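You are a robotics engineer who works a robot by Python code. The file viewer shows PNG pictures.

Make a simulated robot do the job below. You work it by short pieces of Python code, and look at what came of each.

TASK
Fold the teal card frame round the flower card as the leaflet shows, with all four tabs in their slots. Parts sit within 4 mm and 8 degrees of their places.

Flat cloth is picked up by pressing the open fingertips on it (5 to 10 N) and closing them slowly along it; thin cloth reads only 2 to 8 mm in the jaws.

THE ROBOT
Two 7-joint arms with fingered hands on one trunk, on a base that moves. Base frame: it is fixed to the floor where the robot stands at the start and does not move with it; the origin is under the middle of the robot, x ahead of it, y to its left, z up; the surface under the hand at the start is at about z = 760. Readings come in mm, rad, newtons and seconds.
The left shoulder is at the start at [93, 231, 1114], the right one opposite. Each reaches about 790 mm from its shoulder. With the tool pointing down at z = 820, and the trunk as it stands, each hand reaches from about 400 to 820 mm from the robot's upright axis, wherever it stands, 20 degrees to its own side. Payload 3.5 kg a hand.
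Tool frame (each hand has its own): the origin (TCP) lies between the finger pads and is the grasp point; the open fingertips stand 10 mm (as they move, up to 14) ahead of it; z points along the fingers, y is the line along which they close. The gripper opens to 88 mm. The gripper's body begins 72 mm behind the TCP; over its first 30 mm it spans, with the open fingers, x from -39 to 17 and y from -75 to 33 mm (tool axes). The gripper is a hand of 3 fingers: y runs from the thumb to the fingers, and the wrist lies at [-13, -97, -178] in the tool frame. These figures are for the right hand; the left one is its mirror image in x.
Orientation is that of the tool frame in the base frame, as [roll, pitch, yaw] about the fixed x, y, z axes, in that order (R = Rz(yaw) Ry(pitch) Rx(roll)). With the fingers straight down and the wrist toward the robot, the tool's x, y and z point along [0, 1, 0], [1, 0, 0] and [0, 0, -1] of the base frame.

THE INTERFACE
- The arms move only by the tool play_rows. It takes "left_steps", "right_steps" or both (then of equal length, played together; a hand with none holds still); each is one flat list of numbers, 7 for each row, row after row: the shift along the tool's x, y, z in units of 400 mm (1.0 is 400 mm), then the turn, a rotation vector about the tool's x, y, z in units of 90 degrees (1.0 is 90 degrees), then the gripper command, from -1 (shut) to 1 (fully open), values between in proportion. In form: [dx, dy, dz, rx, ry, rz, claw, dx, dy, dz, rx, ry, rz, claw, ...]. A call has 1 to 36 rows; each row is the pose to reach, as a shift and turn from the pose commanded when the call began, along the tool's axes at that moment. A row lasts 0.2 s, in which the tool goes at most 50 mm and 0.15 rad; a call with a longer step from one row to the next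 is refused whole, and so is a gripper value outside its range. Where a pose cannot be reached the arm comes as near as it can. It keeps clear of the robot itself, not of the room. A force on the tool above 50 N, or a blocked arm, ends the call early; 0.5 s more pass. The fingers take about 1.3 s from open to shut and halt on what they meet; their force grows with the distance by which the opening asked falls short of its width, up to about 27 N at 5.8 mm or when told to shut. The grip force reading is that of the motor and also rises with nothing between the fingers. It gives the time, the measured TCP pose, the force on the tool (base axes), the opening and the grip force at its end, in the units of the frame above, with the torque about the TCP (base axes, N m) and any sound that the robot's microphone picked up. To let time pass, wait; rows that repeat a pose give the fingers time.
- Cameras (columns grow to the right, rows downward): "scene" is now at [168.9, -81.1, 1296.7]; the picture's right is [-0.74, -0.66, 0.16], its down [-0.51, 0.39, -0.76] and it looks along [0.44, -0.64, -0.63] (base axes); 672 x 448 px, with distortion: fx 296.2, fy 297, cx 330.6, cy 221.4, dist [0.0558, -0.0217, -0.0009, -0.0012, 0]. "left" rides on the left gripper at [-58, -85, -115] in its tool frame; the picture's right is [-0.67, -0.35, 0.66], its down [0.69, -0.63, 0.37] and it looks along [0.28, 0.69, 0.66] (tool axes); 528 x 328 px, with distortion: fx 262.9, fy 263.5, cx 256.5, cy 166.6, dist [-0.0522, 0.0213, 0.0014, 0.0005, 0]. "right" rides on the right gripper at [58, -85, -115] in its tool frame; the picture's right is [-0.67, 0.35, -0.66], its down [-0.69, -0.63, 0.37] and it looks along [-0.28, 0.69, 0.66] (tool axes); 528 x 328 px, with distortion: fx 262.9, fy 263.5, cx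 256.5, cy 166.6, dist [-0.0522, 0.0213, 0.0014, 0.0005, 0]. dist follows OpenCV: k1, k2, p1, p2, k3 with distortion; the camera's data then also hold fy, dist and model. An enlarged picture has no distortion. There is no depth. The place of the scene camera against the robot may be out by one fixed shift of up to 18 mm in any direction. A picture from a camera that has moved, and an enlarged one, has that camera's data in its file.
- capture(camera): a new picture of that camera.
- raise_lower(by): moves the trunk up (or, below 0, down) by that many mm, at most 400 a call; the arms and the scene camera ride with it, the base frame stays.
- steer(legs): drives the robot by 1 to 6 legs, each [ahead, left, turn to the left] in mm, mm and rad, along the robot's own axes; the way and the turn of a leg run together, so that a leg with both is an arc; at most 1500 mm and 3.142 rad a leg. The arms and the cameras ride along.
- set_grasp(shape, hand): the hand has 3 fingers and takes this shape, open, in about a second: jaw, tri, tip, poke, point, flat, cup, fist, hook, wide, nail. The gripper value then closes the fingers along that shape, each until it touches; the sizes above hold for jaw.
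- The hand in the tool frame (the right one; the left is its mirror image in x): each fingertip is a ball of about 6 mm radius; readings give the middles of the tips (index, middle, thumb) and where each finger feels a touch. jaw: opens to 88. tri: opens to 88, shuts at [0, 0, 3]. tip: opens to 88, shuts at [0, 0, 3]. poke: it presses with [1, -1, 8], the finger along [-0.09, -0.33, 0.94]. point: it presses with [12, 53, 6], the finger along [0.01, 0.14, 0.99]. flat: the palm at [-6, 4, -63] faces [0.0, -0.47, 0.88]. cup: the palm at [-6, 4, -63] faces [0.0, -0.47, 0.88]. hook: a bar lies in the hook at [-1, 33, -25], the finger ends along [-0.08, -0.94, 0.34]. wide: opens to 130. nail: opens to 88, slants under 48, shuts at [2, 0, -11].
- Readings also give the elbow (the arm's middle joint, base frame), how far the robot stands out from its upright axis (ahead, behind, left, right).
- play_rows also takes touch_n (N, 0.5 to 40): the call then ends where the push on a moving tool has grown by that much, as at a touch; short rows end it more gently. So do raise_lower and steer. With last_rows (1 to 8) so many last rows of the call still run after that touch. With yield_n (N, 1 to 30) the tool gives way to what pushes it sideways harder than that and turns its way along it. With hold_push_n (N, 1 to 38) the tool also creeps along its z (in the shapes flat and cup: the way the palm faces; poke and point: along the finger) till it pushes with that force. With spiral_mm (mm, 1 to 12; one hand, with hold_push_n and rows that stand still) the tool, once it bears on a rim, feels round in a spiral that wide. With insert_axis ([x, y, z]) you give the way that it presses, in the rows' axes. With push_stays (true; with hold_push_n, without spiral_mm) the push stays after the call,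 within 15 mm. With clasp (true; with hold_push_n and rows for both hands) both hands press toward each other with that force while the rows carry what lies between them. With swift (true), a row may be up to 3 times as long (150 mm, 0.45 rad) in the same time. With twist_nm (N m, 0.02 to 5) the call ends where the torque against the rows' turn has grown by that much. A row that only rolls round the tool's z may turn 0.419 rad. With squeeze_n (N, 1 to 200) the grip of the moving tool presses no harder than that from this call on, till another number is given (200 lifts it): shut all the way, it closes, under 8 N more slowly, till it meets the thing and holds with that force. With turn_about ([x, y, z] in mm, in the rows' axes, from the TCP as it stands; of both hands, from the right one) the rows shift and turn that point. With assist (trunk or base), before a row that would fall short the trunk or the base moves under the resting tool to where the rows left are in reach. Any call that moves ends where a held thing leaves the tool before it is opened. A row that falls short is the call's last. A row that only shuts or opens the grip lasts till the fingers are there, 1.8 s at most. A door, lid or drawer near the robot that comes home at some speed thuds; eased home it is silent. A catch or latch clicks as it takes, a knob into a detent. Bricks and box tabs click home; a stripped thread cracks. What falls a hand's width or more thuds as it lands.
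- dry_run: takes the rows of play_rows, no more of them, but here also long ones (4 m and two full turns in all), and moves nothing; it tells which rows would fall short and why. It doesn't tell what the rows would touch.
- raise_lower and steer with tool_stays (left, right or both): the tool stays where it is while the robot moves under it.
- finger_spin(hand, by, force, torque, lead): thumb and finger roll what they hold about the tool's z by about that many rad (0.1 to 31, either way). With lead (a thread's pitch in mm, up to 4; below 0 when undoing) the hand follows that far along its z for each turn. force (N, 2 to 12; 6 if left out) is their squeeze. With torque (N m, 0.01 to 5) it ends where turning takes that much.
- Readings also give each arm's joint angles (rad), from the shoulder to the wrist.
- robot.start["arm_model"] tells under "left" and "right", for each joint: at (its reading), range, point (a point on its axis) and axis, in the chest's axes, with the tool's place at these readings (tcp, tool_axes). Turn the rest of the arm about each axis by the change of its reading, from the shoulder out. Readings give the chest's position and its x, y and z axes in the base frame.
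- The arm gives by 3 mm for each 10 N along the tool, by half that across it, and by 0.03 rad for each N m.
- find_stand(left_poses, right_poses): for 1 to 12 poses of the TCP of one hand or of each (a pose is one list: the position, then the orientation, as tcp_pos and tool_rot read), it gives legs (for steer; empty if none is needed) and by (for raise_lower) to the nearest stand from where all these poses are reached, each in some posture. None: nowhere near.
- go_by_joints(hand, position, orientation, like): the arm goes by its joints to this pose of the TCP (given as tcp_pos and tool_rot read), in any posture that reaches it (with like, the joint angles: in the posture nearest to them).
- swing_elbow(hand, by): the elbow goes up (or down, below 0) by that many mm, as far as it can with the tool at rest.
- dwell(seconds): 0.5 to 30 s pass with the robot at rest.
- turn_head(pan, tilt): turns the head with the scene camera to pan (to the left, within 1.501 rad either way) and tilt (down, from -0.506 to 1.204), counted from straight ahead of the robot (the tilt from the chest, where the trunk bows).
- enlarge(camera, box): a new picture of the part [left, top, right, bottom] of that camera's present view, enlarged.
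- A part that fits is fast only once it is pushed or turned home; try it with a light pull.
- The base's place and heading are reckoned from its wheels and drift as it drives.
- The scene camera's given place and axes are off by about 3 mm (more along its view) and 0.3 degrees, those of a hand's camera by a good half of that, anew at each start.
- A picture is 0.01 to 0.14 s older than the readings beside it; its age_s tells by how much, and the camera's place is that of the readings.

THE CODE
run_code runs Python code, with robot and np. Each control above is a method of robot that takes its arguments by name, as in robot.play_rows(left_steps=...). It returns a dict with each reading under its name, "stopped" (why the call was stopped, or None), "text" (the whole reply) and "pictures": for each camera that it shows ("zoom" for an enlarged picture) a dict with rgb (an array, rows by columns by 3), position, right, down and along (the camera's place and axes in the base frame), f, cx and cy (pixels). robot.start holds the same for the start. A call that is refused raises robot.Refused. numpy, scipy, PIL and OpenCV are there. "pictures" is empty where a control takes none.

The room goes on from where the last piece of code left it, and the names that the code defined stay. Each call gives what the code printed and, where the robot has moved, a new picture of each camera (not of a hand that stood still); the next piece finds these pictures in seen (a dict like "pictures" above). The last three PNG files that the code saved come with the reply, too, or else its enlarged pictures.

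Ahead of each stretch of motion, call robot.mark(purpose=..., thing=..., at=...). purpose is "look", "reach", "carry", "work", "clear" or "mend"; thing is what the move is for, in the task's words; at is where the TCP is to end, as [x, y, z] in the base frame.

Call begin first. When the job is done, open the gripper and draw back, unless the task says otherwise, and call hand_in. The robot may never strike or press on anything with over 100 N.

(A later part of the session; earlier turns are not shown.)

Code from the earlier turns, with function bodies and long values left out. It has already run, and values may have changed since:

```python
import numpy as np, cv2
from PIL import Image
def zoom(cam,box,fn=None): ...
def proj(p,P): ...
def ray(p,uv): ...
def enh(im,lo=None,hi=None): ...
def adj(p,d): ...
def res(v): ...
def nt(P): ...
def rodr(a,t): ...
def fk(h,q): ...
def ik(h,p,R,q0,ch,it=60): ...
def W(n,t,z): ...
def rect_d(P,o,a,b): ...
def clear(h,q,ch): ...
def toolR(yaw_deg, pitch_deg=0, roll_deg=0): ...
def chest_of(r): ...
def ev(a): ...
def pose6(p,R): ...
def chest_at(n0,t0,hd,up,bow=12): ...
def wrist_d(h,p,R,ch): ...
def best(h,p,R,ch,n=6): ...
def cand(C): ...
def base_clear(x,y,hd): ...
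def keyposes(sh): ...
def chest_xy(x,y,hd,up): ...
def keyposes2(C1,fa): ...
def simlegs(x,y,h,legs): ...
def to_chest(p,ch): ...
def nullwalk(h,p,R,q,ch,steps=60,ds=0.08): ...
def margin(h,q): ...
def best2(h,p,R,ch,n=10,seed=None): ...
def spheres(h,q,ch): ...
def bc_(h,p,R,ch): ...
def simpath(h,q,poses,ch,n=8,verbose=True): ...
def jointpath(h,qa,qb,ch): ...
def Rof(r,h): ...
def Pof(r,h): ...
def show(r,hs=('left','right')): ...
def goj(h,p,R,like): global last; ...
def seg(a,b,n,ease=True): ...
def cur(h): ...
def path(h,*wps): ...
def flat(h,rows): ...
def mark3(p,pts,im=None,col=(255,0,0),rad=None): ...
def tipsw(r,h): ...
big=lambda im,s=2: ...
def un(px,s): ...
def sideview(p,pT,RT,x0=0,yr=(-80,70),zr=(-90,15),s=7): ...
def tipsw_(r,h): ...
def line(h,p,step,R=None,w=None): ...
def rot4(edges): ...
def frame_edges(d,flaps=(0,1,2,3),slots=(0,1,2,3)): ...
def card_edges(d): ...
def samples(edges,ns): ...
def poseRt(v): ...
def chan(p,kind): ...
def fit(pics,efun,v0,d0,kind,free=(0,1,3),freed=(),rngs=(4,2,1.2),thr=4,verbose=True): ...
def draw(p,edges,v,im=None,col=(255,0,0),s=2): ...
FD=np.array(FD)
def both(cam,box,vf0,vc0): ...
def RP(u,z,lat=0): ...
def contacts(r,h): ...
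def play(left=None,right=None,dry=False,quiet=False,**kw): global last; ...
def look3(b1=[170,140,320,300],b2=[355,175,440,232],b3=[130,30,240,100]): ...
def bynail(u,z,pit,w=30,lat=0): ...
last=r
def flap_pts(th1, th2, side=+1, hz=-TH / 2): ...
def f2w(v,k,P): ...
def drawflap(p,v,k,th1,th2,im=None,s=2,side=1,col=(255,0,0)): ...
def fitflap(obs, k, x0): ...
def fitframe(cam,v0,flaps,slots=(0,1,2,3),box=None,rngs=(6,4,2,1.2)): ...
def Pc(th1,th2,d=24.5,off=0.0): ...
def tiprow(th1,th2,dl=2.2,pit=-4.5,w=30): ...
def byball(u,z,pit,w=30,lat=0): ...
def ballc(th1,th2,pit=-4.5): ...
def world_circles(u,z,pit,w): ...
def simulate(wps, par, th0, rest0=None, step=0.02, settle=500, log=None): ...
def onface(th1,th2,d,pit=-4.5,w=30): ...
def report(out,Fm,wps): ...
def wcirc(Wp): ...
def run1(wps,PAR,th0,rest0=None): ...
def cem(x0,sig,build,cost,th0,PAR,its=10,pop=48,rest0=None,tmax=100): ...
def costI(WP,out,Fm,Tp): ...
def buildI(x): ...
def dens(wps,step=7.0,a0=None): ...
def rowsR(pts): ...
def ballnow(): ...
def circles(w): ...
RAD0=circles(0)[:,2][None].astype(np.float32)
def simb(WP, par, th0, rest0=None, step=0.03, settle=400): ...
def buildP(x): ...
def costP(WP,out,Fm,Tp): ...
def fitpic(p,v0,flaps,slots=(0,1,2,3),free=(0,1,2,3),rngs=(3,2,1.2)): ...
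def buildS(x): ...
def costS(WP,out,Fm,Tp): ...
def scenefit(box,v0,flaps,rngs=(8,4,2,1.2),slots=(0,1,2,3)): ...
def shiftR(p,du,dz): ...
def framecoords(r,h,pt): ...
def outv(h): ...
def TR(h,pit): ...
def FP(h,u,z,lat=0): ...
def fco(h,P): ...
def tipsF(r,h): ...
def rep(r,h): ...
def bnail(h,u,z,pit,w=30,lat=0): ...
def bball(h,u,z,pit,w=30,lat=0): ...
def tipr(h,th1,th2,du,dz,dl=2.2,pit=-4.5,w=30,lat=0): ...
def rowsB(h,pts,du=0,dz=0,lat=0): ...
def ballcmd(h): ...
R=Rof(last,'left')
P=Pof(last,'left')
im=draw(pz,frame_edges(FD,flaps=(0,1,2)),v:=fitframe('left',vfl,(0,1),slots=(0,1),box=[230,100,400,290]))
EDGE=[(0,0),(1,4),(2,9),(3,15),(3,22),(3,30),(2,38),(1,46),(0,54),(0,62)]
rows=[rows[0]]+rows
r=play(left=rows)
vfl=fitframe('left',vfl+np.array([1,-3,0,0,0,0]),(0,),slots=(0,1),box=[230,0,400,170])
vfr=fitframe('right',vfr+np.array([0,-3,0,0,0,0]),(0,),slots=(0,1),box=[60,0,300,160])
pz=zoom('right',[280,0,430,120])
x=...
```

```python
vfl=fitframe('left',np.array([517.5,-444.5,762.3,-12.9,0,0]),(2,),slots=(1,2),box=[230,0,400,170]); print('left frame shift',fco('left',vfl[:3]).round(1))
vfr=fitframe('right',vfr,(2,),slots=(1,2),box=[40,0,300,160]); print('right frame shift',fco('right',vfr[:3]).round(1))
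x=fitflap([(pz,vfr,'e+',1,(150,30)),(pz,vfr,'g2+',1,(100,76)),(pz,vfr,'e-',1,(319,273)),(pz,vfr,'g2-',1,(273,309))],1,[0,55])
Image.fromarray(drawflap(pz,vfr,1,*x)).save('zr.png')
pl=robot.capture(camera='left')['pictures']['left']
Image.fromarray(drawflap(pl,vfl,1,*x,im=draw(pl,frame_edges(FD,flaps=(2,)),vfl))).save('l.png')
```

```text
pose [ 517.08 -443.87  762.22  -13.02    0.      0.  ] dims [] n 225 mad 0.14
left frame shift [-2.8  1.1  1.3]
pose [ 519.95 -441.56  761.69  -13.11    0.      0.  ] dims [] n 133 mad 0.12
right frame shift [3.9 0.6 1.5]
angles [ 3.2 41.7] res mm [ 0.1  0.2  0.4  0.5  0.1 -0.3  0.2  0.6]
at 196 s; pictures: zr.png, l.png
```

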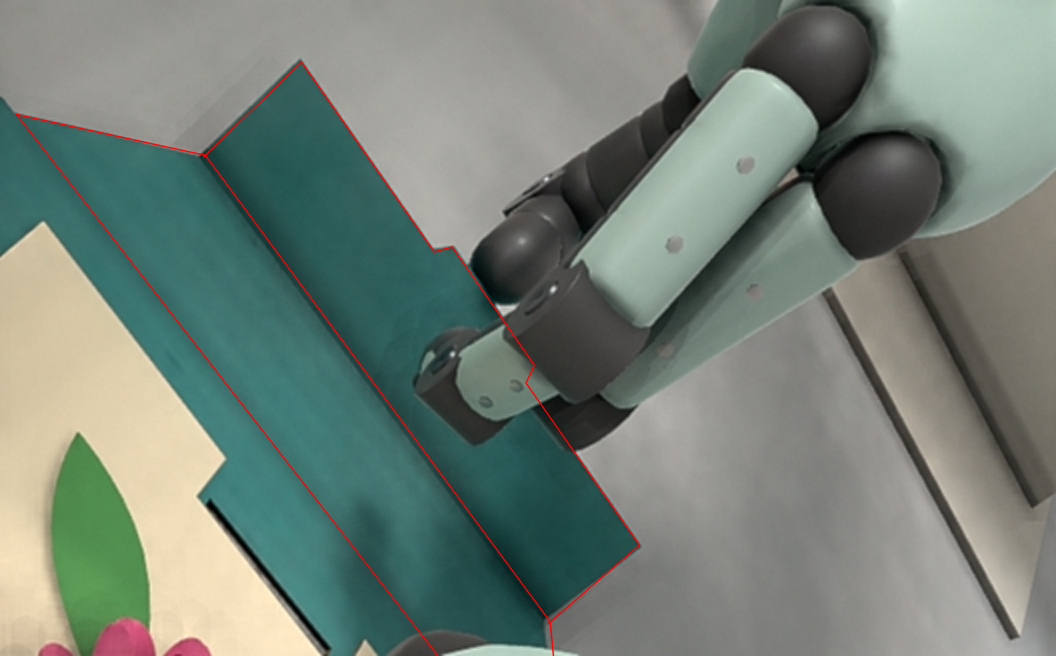

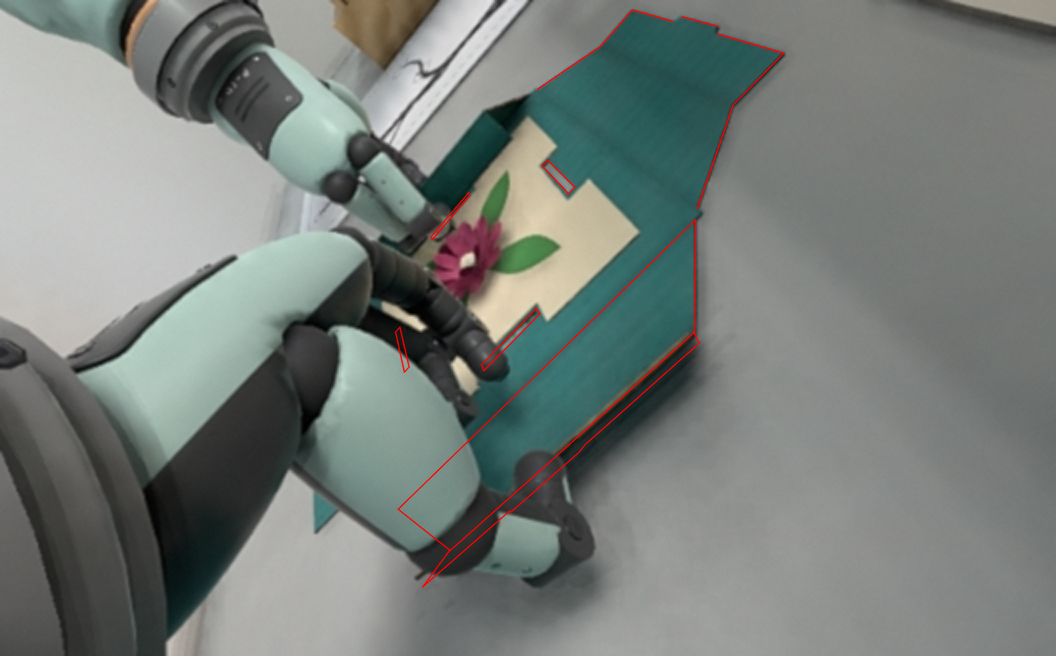

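```python
pzl=zoom('left',[230,180,350,290],'zl.png'); pzr=zoom('right',[330,25,390,75],'zr.png'); pzs=zoom('scene',[255,192,301,222],'zs.png')
vs=fitframe('scene',np.array([520,-441,761.5,-13,0,0.]),(0,),slots=(0,1),box=[285,160,385,240],rngs=(10,6,4,2,1.2))
rep(last,'left')
```

```text
pose [ 516.97 -448.49  761.5   -13.13    0.      0.  ] dims [] n 113 mad 0.16
left tcp [110.7  15.2   0.1] nail [128.8  18.1   0.2] {'index': [91.1, 28.2, -0.4], 'middle': [116.7, 54.3, 7.7], 'thumb': [132.0, 25.5, -0.6]} Fu 1.6 Fz 0.7 touch [None, None, [0.8, -16.6, -5.6]]
at 196 s; pictures: zl.png, zr.png, zs.png
```

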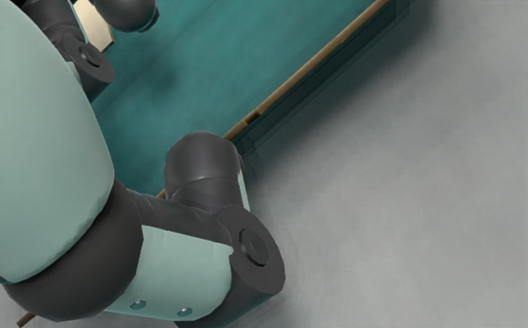

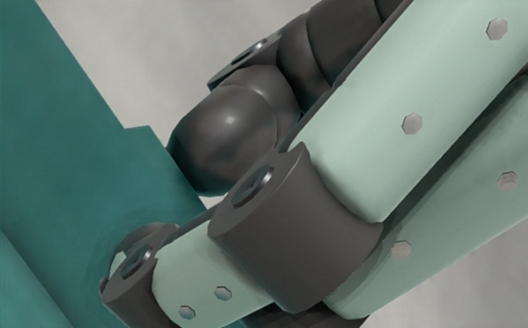

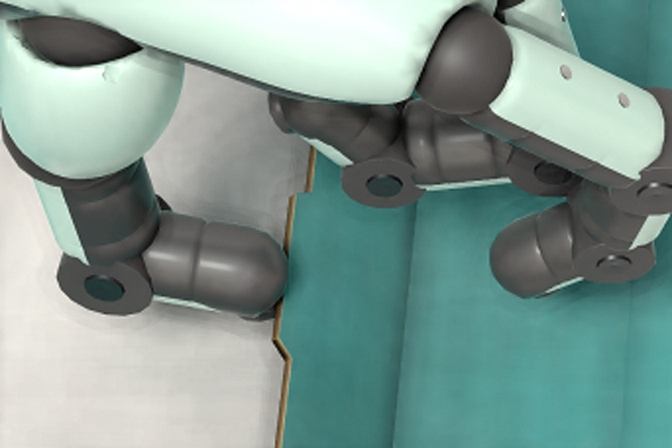

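```python
def triF(obs):
    A=np.zeros((3,3)); b=np.zeros(3); L=[]
    for p,v,uv in obs:
        Rv,t=poseRt(v); d=Rv.T@ray(p,np.array(uv,float)); d/=np.linalg.norm(d); o=Rv.T@(np.asarray(p['position'],float)-t); M=np.eye(3)-np.outer(d,d); A+=M; b+=M@o; L.append((o,d))
    X=np.linalg.solve(A,b); return X.round(1),[round(float(np.linalg.norm(np.cross(X-o,d))),1) for o,d in L]
ol=(pzl,vfl,(202,168)); orr=(pzr,vfr,(221,143)); os_=(pzs,vs,(243,270))
print(triF([ol,orr]),triF([ol,os_]),triF([orr,os_]),triF([ol,orr,os_]))
print('index',triF([(pzl,vfl,(125,0)),(pzs,vs,(530,258))]))
```

```text
(array([ -3.9, 132.6,  25.4]), [0.2, 0.2]) (array([ -3.8, 132.3,  24.7]), [0.5, 0.5]) (array([ -4.4, 132.2,  25.2]), [0.4, 0.4]) (array([ -4.1, 132.4,  25.2]), [0.5, 0.2, 0.6])
index (array([-4.6, 90.1, 27.8]), [0.9, 0.9])
at 196 s; pictures: none, as the robot has not moved
```

```python
im=drawflap(pzs,vs,1,3.2,41.7,s=1.5); im=drawflap(pzs,vs,1,0,56,im=im,s=1.5,col=(0,0,255)) 
Image.fromarray(im).save('zs.png')
im=drawflap(pzl,vfl,1,3.2,41.7); im=drawflap(pzl,vfl,1,0,56,im=im,col=(0,0,255)); Image.fromarray(im).save('zl.png')
im=drawflap(pzr,vfr,1,3.2,41.7); im=drawflap(pzr,vfr,1,0,56,im=im,col=(0,0,255)); Image.fromarray(im).save('zr.png')
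```

```text
at 196 s; pictures: zs.png, zl.png, zr.png
```

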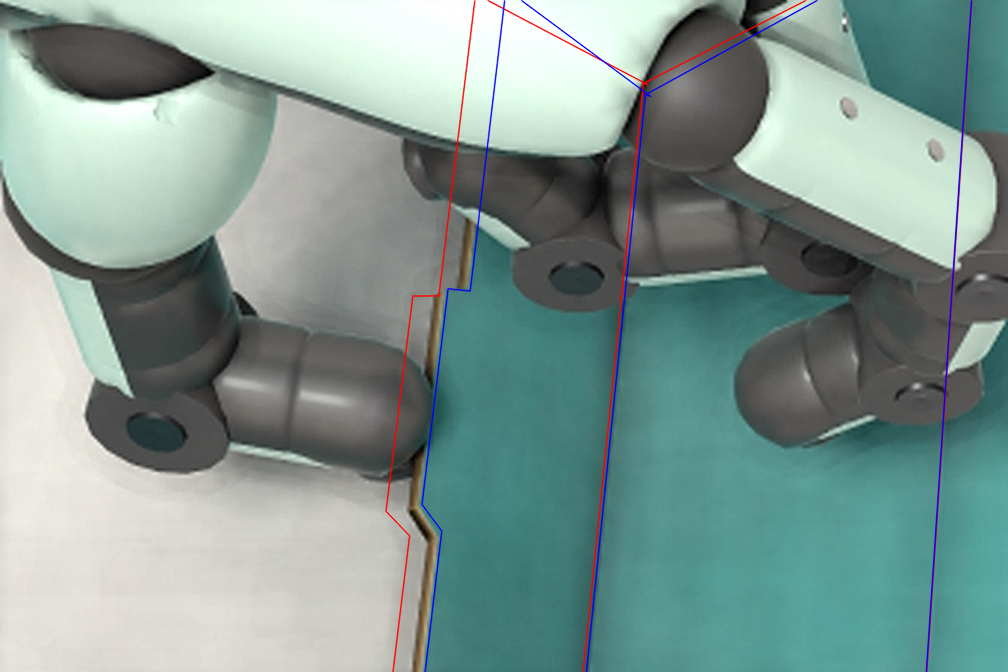

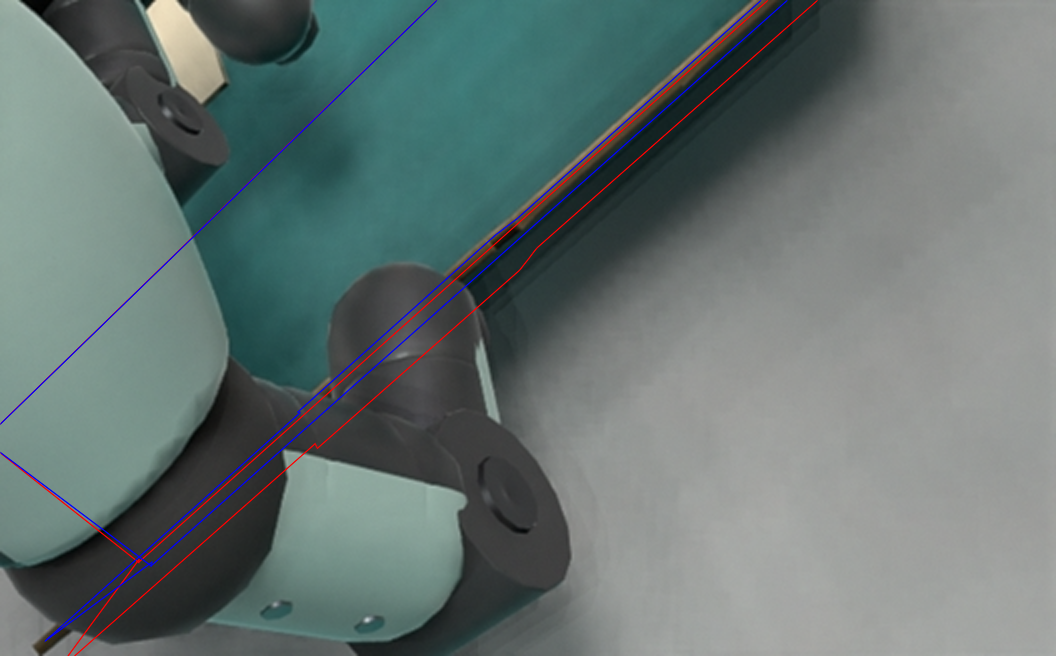

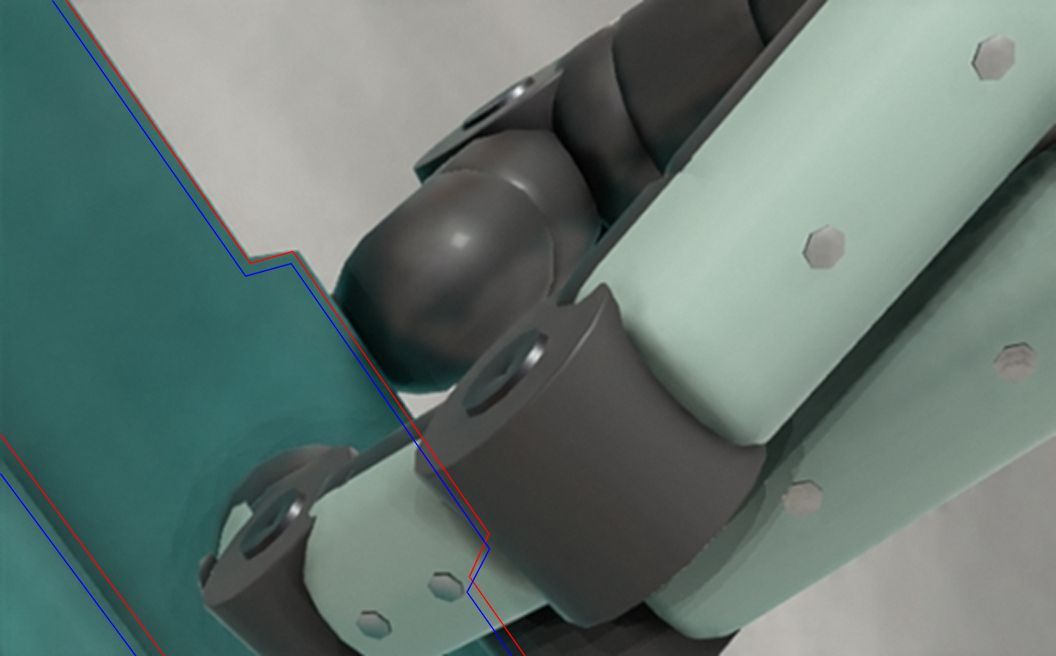

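```python
h='left'
rows=[bnail(h,126.3,18.0,-4.5),bnail(h,123.8,18.7,-4.5),bnail(h,122.0,19.3,-4.5),bnail(h,122.0,19.3,-4.5)]
b0=np.array([122+3.3,19.3+6.3,-4.5,30])
wp=[(134,24,-4.5,30),(142.5,17,-4.5,30),(144,11,-4.5,30),(142,8.5,-4.5,30),(132,9,-4.5,30),(128,15,-4.5,30),(124,24,-4.5,30),(114,32,-3,30),(103,38,-1,30),(91,43,0,30),(79,48.5,0,30)]
pts=dens(wp[:4],10,a0=b0)+dens(wp[3:],7)
rows+=rowsB(h,pts,du=0.3,lat=1.5)
print(len(rows))
robot.mark(purpose='work',thing='left flap of the teal card frame (swing it upright)',at=[float(x) for x in rows[-1][0]])
r=play(left=rows)
rep(r,'left'); rep(r,'right')
pzs=zoom('scene',[265,180,345,240],'zs.png'); pzr=zoom('right',[230,0,400,130],'zr.png')
```

```text
23
t 200.8 stopped: None chest [7.1, -324.7, 1117.1]
left [531.7, -385.0, 799.6] yaw -103.1 pitch -0.2 roll -0.2 F [0.3, 0.6, 1.0] w 30.1 g 0.1 tips [[-0.6, 20.6, -11.4], [7.4, -2.9, -39.5], [-0.8, -20.4, -11.9]] q [1.84, 0.88, -2.22, 1.5, -0.24, 0.52, 1.42] clear leaf 78
  > left_touch: [-, -, [3.2, -15.5, -4.7]]
  > right_still pressing with: 9
  > right_touch: [-, [-7.8, 1.5, -21.0], [-0.9, -10.8, -5.2]]
  > left joints allow a turn about the tool's z of: [6.283, -2.967]
  > stops so far: 2
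left tcp [57.8 38.5  2.1] nail [75.4 42.7  2.1] {'index': [37.3, 50.0, 1.6], 'middle': [60.9, 78.0, 9.7], 'thumb': [78.3, 50.3, 1.4]} Fu 0.7 Fz 1.0 touch [None, None, [3.2, -15.5, -4.7]]
right tcp [62.9  3.8  3.4] nail [73.4 10.   3.4] {'index': [45.6, 12.2, 2.3], 'middle': [60.3, 44.2, 10.1], 'thumb': [76.7, 17.9, 2.0]} Fu 1.3 Fz 10.6 touch [None, [-7.8, 1.5, -21.0], [-0.9, -10.8, -5.2]]
at 201 s; pictures: scene, left, zs.png, zr.png
```

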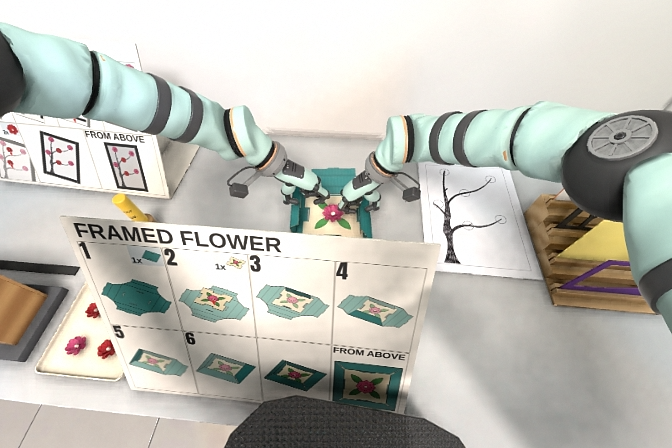

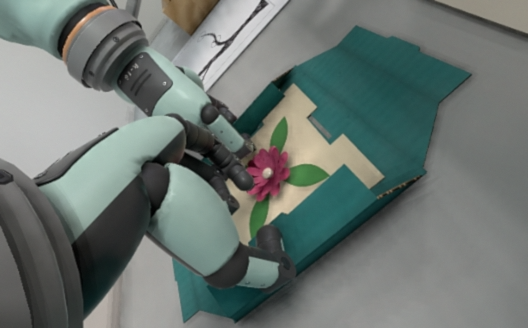

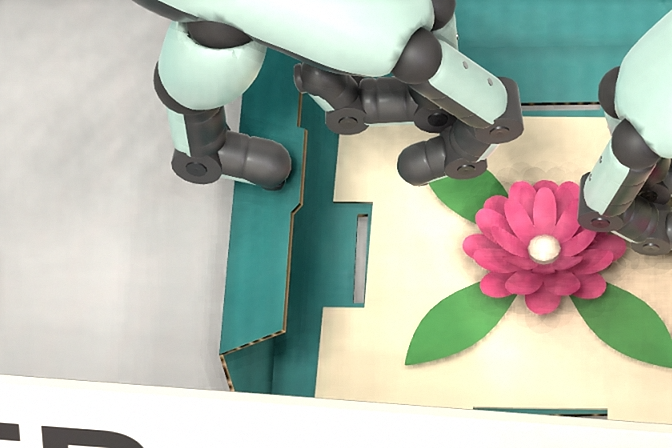

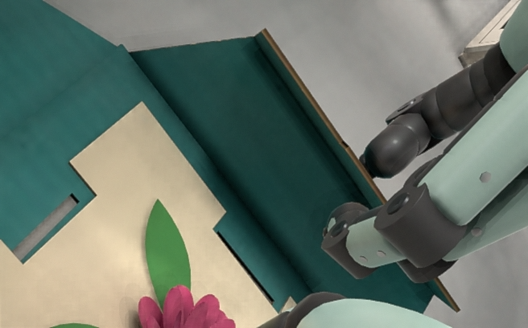

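```python
vfr=fitframe('right',vfr,(2,),slots=(1,2),box=[40,0,300,160]); print('right frame shift',fco('right',vfr[:3]).round(1))
vs=fitframe('scene',vs,(0,),slots=(0,1),box=[285,160,385,240],rngs=(4,2,1.2))
x=fitflap([(pzr,vfr,'e+',-1,(266,28)),(pzr,vfr,'e-',1,(457,311)),(pzs,vs,'e+',-1,(285,330)),(pzs,vs,'h2+',-1,(220,354))],1,[86,53])
Image.fromarray(drawflap(pzs,vs,1,*x,s=1.5,side=-1)).save('zs.png'); Image.fromarray(drawflap(pzr,vfr,1,*x,side=-1)).save('zr.png')
print(ballcmd('left'))
```

```text
pose [ 520.3  -441.1   761.84  -13.27    0.      0.  ] dims [] n 131 mad 0.10
right frame shift [3.4 0.7 1.8]
pose [ 517.48 -448.17  761.5   -13.39    0.      0.  ] dims [] n 79 mad 0.17
angles [75.3 72.8] res mm [-0.6  0.3 -0.2  0.7 -0.6 -1.7 -0.2 -1.1]
[79.3 48.5 -0.  30. ]
at 201 s; pictures: zs.png, zr.png
```

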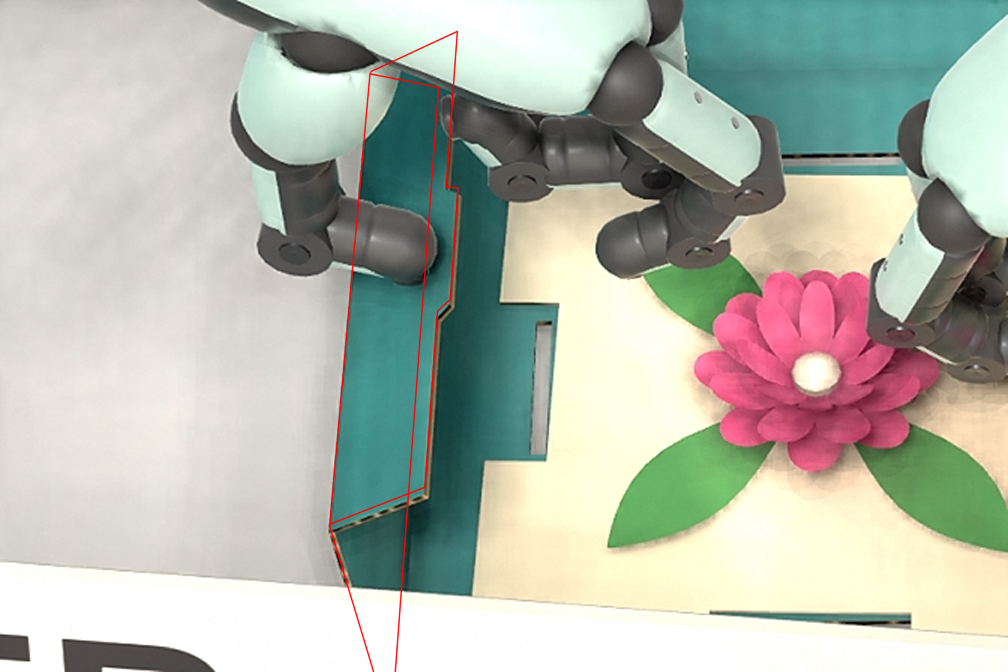

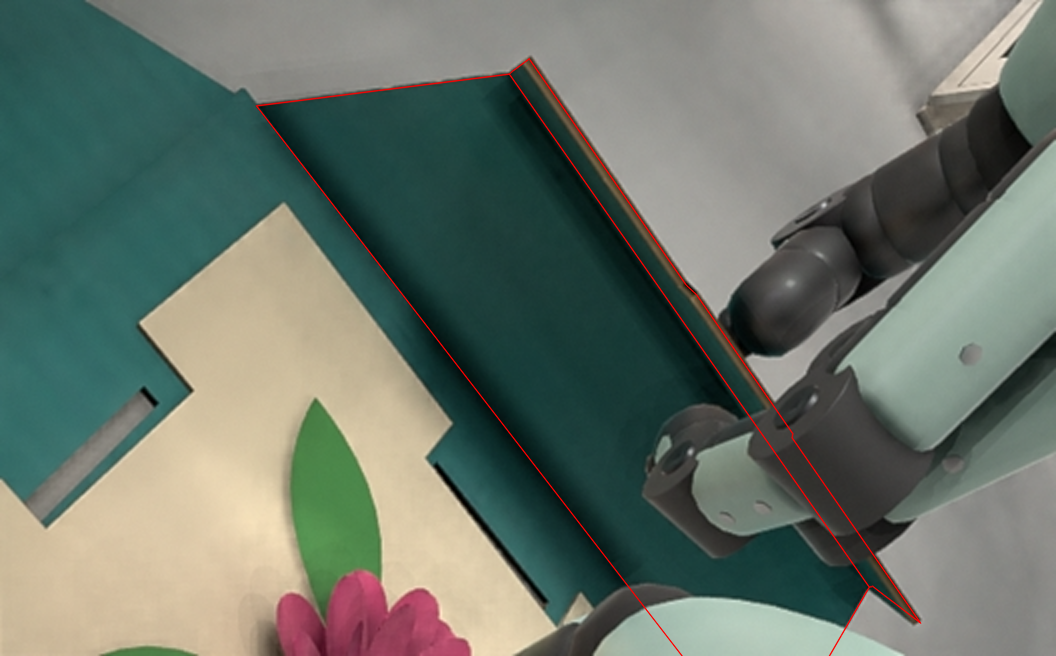

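```python
PAR=np.array([[mn,28,22,sb_,du,dz,24.5,1.0] for mn,sb_,du,dz in [(0.3,31,0,0),(0.6,31,0,0),(1.0,31,0,0),(0.6,22,0,0),(0.6,31,1,1),(0.6,31,-1,0)]])
wps=[(78.3,50.3,0,30),(76,47,3,30),(76,41,7,30),(81.5,33,10,30),(84.5,27.5,12,30),(87,37,8,33),(96,42,4,37),(108,39,0,41),(114,30,-3,44),(114,21,-4,44),(98,24,-3,44),(86,28,0,38),(76,26,6,28)]
o=run1(wps,PAR,(75.3,72.8),(52,50))
```

```text
[76 47  3 30]  73/ 79  73/ 79  73/ 79  73/ 79  72/ 77  74/ 80
[76 41  7 30]  69/102  69/102  69/102  69/102  67/100  70/102
[82. 33. 10. 30.]  57/130  57/130  57/130  57/130  54/126  58/130
[84. 28. 12. 30.]  52/149  52/149  52/149  52/149  48/143  54/148
[87 37  8 33]  50/119  50/119  49/119  52/127  49/114  50/119
[96 42  4 37]  51/118  51/118  51/118  53/127  51/112  51/117
[108  39   0  41]  51/118  51/118  51/118  53/127  51/112  51/117
[114  30  -3  44]  51/118  51/118  51/118  53/127  51/112  51/117
[114  21  -4  44]  51/118  51/118  51/118  53/127  51/112  51/117
[98 24 -3 44]  66/118  66/118  66/118  65/127  65/112  67/117
[86 28  0 38]  90/118  90/118  90/118  90/127  88/112  92/117
[76 26  6 28] 112/118 112/118 112/118 112/127 109/112 114/117
[76 26  6 28] 112/118 112/118 112/118 112/127 109/112 114/117
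rest              81/118  81/118  81/118  90/127  78/112  83/117
Fmax [1.7 1.8 1.8 1.7 1.5 1.8]
tip [215. 215. 215. 210. 199. 217.]
at 201 s; pictures: none, as the robot has not moved
```

```python
h='left'
wp1=[(76.5,46,3,30),(76.5,40,7,30),(82,32.3,10,30),(85,27.0,12,30)]
wp2=[(87,37,8,33),(96,42,4,37),(108,38,0,41),(113,30,-3,44),(112,21.5,-4,44)]
wp3=[(98,24,-3,44),(86,28,0,38),(76,26,6,28)]
pts=dens(wp1,5,a0=ballcmd(h)); pts+=[pts[-1]]*2
pts+=dens(wp2,10,a0=pts[-1]); pts+=dens(wp3,6,a0=pts[-1])
rows=rowsB(h,pts,lat=2); print(len(rows))
robot.mark(purpose='work',thing='left flap of the teal card frame (crease the strip, fold the wall over)',at=[float(x) for x in rows[-1][0]])
r=play(left=rows)
rep(r,'left'); rep(r,'right')
pzs=zoom('scene',[265,180,345,240],'zs.png'); pzr=zoom('right',[230,20,380,130],'zr.png'); pzl=zoom('left',[230,100,440,260],'zl.png')
```

```text
25
t 206.3 stopped: None chest [7.0, -324.9, 1117.1]
left [531.2, -386.4, 775.8] yaw -103.0 pitch 5.5 roll -0.1 F [-1.0, 0.2, 0.6] w 30.2 g 0.2 tips [[-1.0, 19.7, -9.9], [7.4, -2.7, -38.7], [-0.7, -23.3, -12.1]] q [1.86, 0.77, -2.31, 1.45, -0.25, 0.49, 1.5] clear leaf 80
  > left_touch: [-, -, [-0.6, -16.6, -8.8]]
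  > right_still pressing with: 9
  > right_touch: [-, [-7.7, 1.1, -21.1], [-1.1, -10.9, -6.0]]
  > left joints allow a turn about the tool's z of: [2.269, -2.793]
  > stops so far: 2
left tcp [56.3 14.7  2. ] nail [73.4 20.7  1.9] {'index': [35.8, 22.7, 1.0], 'middle': [55.3, 53.5, 9.5], 'thumb': [78.4, 29.0, 1.2]} Fu -0.0 Fz 0.6 touch [None, None, [-0.6, -16.6, -8.8]]
right tcp [63.   3.9  3.5] nail [73.5 10.1  3.5] {'index': [45.7, 12.3, 2.4], 'middle': [59.0, 43.5, 10.3], 'thumb': [76.0, 18.1, 2.0]} Fu 1.5 Fz 10.7 touch [None, [-7.7, 1.1, -21.1], [-1.1, -10.9, -6.0]]
at 206 s; pictures: scene, left, zs.png, zr.png, zl.png
```

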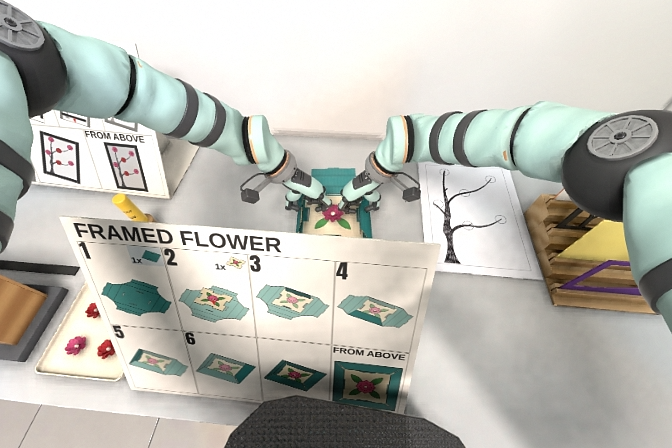

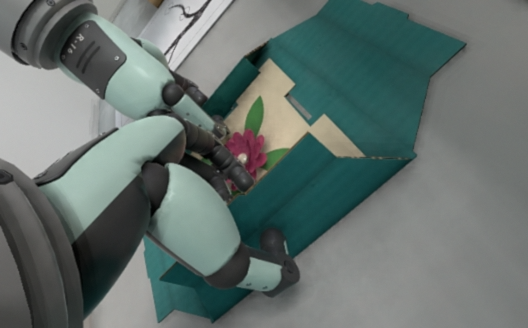

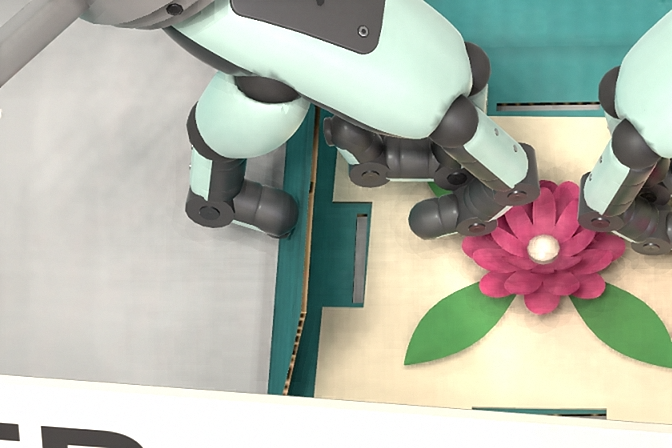

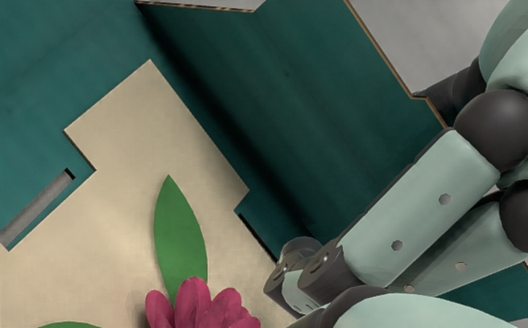

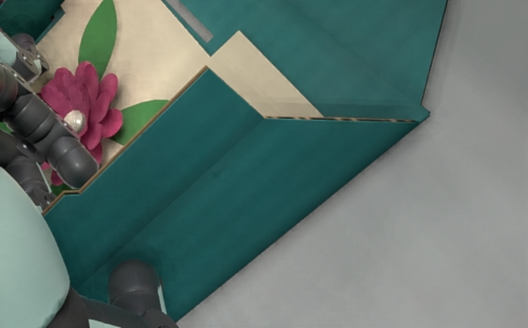

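```python
vfr=fitframe('right',vfr,(2,),slots=(1,2),box=[40,0,300,160]); print('right frame shift',fco('right',vfr[:3]).round(1))
vfl=fitframe('left',vfl,(2,),slots=(2,),box=[260,0,480,170]); print('left frame shift',fco('left',vfl[:3]).round(1))
vs=fitframe('scene',vs,(0,),slots=(0,1),box=[285,160,385,240],rngs=(4,2,1.2))
x=fitflap([(pzl,vfl,'e+',-1,(207,68)),(pzl,vfl,'h2+',-1,(265,118)),(pzr,vfr,'h2+',1,(256,12)),(pzr,vfr,'r+',1,(412,98)),(pzs,vs,'e+',-1,(300,313))],1,[108,0])
Image.fromarray(drawflap(pzs,vs,1,*x,s=1.5,side=-1)).save('zs.png'); Image.fromarray(drawflap(pzl,vfl,1,*x,side=-1)).save('zl.png')
zoom('right',[290,0,420,110],'zr.png')
print(RAD0)
```

```text
pose [ 520.4  -440.89  761.71  -13.32    0.      0.  ] dims [] n 124 mad 0.11
right frame shift [3.1 0.6 1.8]
pose [ 518.99 -444.4   761.59  -13.16    0.      0.  ] dims [] n 177 mad 0.06
left frame shift [-2.9  0.5  3.3]
pose [ 517.4  -448.08  761.5   -13.4     0.      0.  ] dims [] n 93 mad 0.20
angles [109.   -5.4] res mm [ 0.7  0.3  0.3  0.7 -1.   0.3 -0.7  0.7  0.3 -1.9]
[[6.2 1.  6.2 6.2 6.2 6.  1.  5.8 5.6 5.8 5.8 5.8 5.8]]
at 206 s; pictures: zs.png, zl.png, zr.png
```

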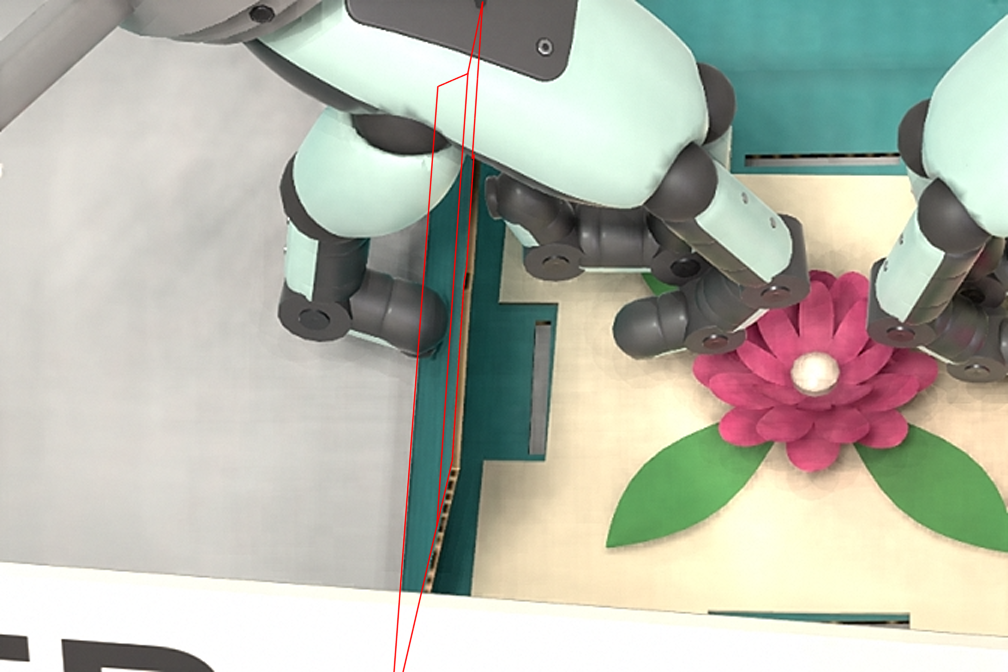

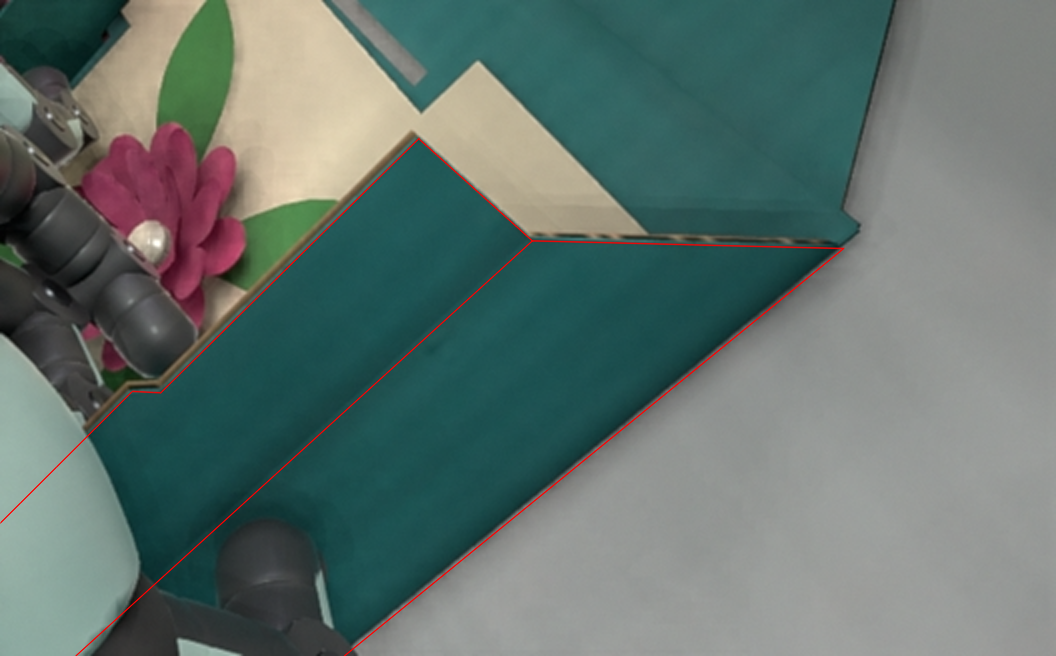

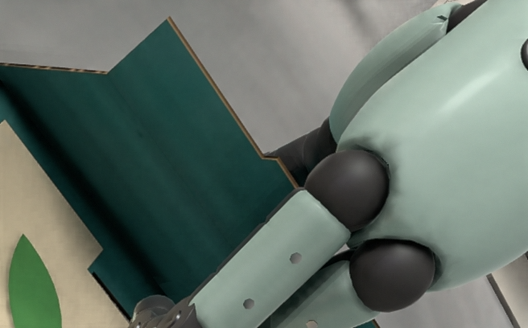

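```python
PAR=np.array([[mn,28,22,sb_,du,dz,24.5,mp] for mn,sb_,du,dz,mp in [(0.1,31,0,0,1),(0.3,31,0,0,1),(0.6,31,0,0,1),(0.15,36,0,0,.5),(0.3,31,-1,1.5,1),(0.3,31,-1,1.5,.5)]])
wps=[(78.3,50.3,0,30),(76.5,46,3,30),(76.5,40,7,30),(82,32.3,10,30),(85,27,12,30),(87,37,8,33),(96,42,4,37),(108,38,0,41),(113,30,-3,44),(112,21.5,-4,44),(98,24,-3,44),(86,28,0,38),(76,26,6,28)]
o=run1(wps,PAR,(75.3,72.8),(44,42))
```

```text
[76. 46.  3. 30.]  81/ 69  72/ 84  72/ 84  77/ 76  71/ 82  71/ 82
[76. 40.  7. 30.]  84/ 93  67/106  67/106  74/102  66/103  66/103
[82. 32. 10. 30.]  65/137  56/132  56/132  51/131  54/127  54/127
[85 27 12 30]  53/151  46/147  50/149  42/145  47/142  47/142
[87 37  8 33]  54/121  44/119  45/119  42/119  45/115  45/115
[96 42  4 37]  56/120  44/116  44/118  43/109  44/111  44/111
[108  38   0  41]  56/120  44/116  44/118  43/109  44/111  44/111
[113  30  -3  44]  56/120  44/116  44/118  43/109  44/111  44/111
[112.  22.  -4.  44.]  56/120  44/116  44/118  43/109  44/111  44/111
[98 24 -3 44]  66/120  65/116  65/118  65/109  68/111  68/111
[86 28  0 38]  90/120  90/116  90/118  90/109  92/111  92/111
[76 26  6 28] 112/120 112/116 112/118 112/109 113/111 113/111
[76 26  6 28] 112/120 112/116 112/118 112/109 113/111 113/111
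rest              81/120  81/116  81/118  76/109  82/111  82/111
Fmax [9.4 1.5 1.8 1.8 1.8 1.3]
tip [218. 197. 197. 140. 205. 135.]
at 206 s; pictures: none, as the robot has not moved
```

```python
r=robot.dwell(seconds=1.0); last=r; rep(r,'left'); print(r['left_mean force'],r['left_ft_torque'],r['left_fingertips'],r['left_gripper_width'])
zoom('scene',[292,188,322,212],'zs.png'); zoom('left',[200,160,290,240],'zl.png')
```

```text
left tcp [55.6 14.   1.3] nail [71.7 20.   1.3] {'index': [35.0, 21.9, 0.4], 'middle': [54.3, 52.8, 8.8], 'thumb': [75.3, 27.1, 0.3]} Fu 1.2 Fz 0.3 touch [None, [11.1, -9.3, -39.1], [2.2, -16.1, -4.8]]
[0.09, 1.18, 0.29] [-0.01, -0.03, -0.02] [[-1.0, 19.7, -9.9], [7.4, -2.7, -38.7], [-1.0, -21.0, -11.0]] 28.3
at 208 s; pictures: scene, zs.png, zl.png
```

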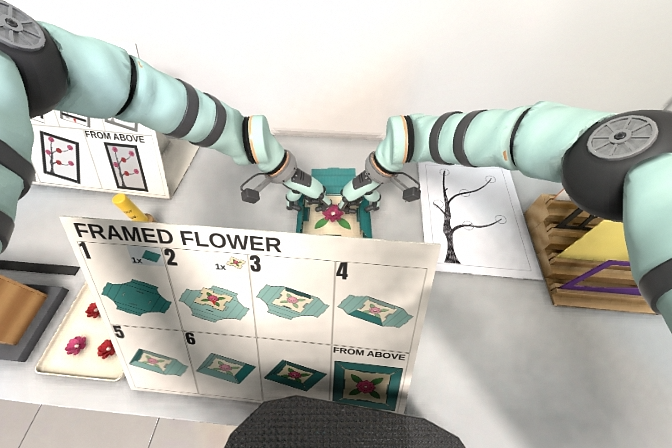

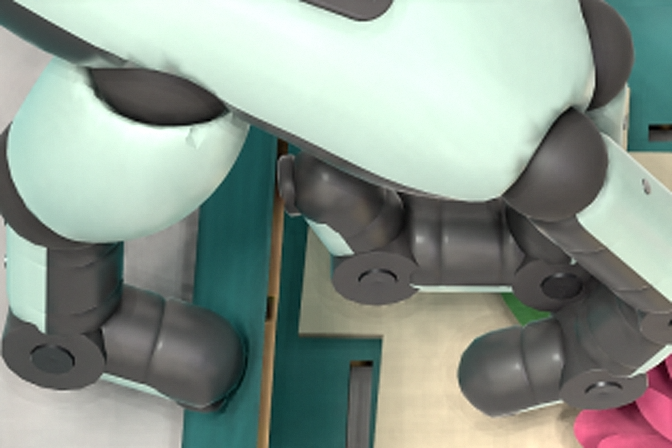

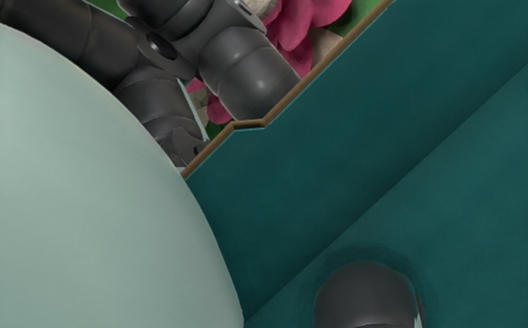

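```python
def circles(w):
    tb=np.array([-(w/2+5.3),-10.8]); th_=tb+[-18.4,-7.6]; ib=np.array([w/2+5.8,-10.5]); ih=ib+[12.7,-5.1]
    c=[(*tb,6.2),(-(w/2+2.7),-5.1,1.0)]+[(*(tb+(th_-tb)*a),6.2) for a in (.33,.66,1)]
    c+=[(*ib,6.0),(w/2+3.0,-4.8,1.0),(*(ib+ih)/2,5.8),(*ih,5.6)]+[(-3,-39.3,6.4),(0,-33,6),(2.5,-26.3,6),(13,-27,6)]
    return np.array(c)
RAD0=circles(30)[None,:,2].astype(np.float32)
PAR=np.array([[mn,28,22,sb_,du,dz,24.5,mp] for mn,sb_,du,dz,mp in [(0.3,31,0,0,1),(0.3,36,0,0,1),(0.3,42,0,0,1),(0.3,36,-1,1.5,1),(0.3,36,1,1,.5),(0.3,42,1,1.5,.5)]])
wps=[(78.3,50.3,0,30),(76.5,46,3,30),(76.5,40,7,30),(82,32.3,10,30),(85,27,12,30),(87,37,8,33),(96,42,4,37),(108,38,0,41),(113,30,-3,44),(112,21.5,-4,44),(98,24,-3,44),(86,28,0,38),(76,26,6,28)]
o=run1(wps,PAR,(75.3,72.8),(36,36))
```

```text
[76. 46.  3. 30.]  72/ 84  71/ 84  72/ 84  71/ 82  70/ 81  70/ 81
[76. 40.  7. 30.]  67/106  67/106  67/106  66/103  65/103  65/102
[82. 32. 10. 30.]  56/132  53/132  52/132  54/127  52/129  51/127
[85 27 12 30]  46/147  42/145  40/145  44/141  42/143  41/141
[87 37  8 33]  44/119  41/119  40/119  43/115  42/115  42/114
[96 42  4 37]  44/116  39/109  36/103  39/105  39/107  36/ 99
[108  38   0  41]  44/116  39/109  36/103  39/105  39/107  36/ 99
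[113  30  -3  44]  44/116  39/109  36/103  39/105  39/107  36/ 99
[112.  22.  -4.  44.]  44/116  35/111  32/103  35/105  37/110  35/ 99
[98 24 -3 44]  65/116  65/109  36/146  40/144  64/107  62/ 93
[86 28  0 38]  90/116  90/109  45/143  59/149  88/107  88/ 99
[76 26  6 28] 112/116 112/109  51/144  53/140 109/107 109/ 99
[76 26  6 28] 112/116 112/109  51/144  53/140 109/107 109/ 99
rest              81/116  76/109  36/109  39/115  73/107  67/ 99
Fmax [ 1.5 11.9 18.7 19.6  4.5 11.2]
tip [197. 193.   0.   0. 135. 134.]
at 208 s; pictures: none, as the robot has not moved
```

```python
h='left'
def bpin(h,u,z,pit,w,lat=0):
    R=TR(h,pit); return (FP(h,u,z,lat)-R@np.array([0,0,-10.8]),R,w)
pts=dens([(82,31,7,28),(87,41,10,28),(89,51,13,28)],8,a0=ballcmd(h))
rows=rowsB(h,pts,lat=2)
rows+=[bpin(h,75,48.6,15,18,2),bpin(h,79,49.4,15,8,2),bpin(h,81.5,49.8,15,0,2),bpin(h,81.5,49.8,15,0,2),bpin(h,81.5,49.8,15,0,2),bpin(h,81.5,49.8,15,0,2)]
robot.mark(purpose='mend',thing='left flap of the teal card frame (pinch the strip that was bent back)',at=[float(x) for x in rows[-1][0]])
r=play(left=rows,squeeze_n=8)
rep(r,'left'); rep(r,'right')
pzs=zoom('scene',[265,175,345,235],'zs.png'); pzr=zoom('right',[250,0,400,110],'zr.png'); pzl=zoom('left',[220,120,440,290],'zl.png')
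```

```text
t 211.2 stopped: None chest [9.1, -326.2, 1114.0]
left [536.9, -360.1, 800.1] yaw -103.0 pitch 14.5 roll -0.1 F [0.3, -0.7, -0.5] w 0.0 g 8.1 tips [[-3.7, 2.7, -10.1], [6.6, -2.8, -45.1], [-2.5, -7.6, -12.4]] q [2.0, 0.77, -2.41, 1.52, -0.45, 0.54, 1.73] clear leaf 101
  > left_mean force: [0.19, 0.12, 0.17]
  > left_touch: [[-1.0, -1.4, -6.6], -, [-1.8, -4.1, -11.5]]
  > right_mean force: [-0.31, -1.32, 9.79]
  > right_still pressing with: 9
  > right_touch: [-, [-7.9, 1.6, -21.6], [-0.5, -10.2, -5.1]]
  > left joints allow a turn about the tool's z of: [2.269, -0.349]
  > stops so far: 2
left tcp [83.2 39.   1.5] nail [84.6 43.8  1.5] {'index': [78.1, 48.1, -2.1], 'middle': [74.7, 83.3, 8.3], 'thumb': [87.5, 52.9, -0.9]} Fu 0.2 Fz 0.2 touch [[-1.0, -1.4, -6.6], None, [-1.8, -4.1, -11.5]]
right tcp [62.9  3.9  3.5] nail [73.5 10.1  3.5] {'index': [45.6, 12.3, 2.4], 'middle': [59.5, 44.1, 10.3], 'thumb': [75.9, 18.1, 2.0]} Fu 1.4 Fz 9.8 touch [None, [-7.9, 1.6, -21.6], [-0.5, -10.2, -5.1]]
at 211 s; pictures: scene, left, zs.png, zr.png, zl.png
```

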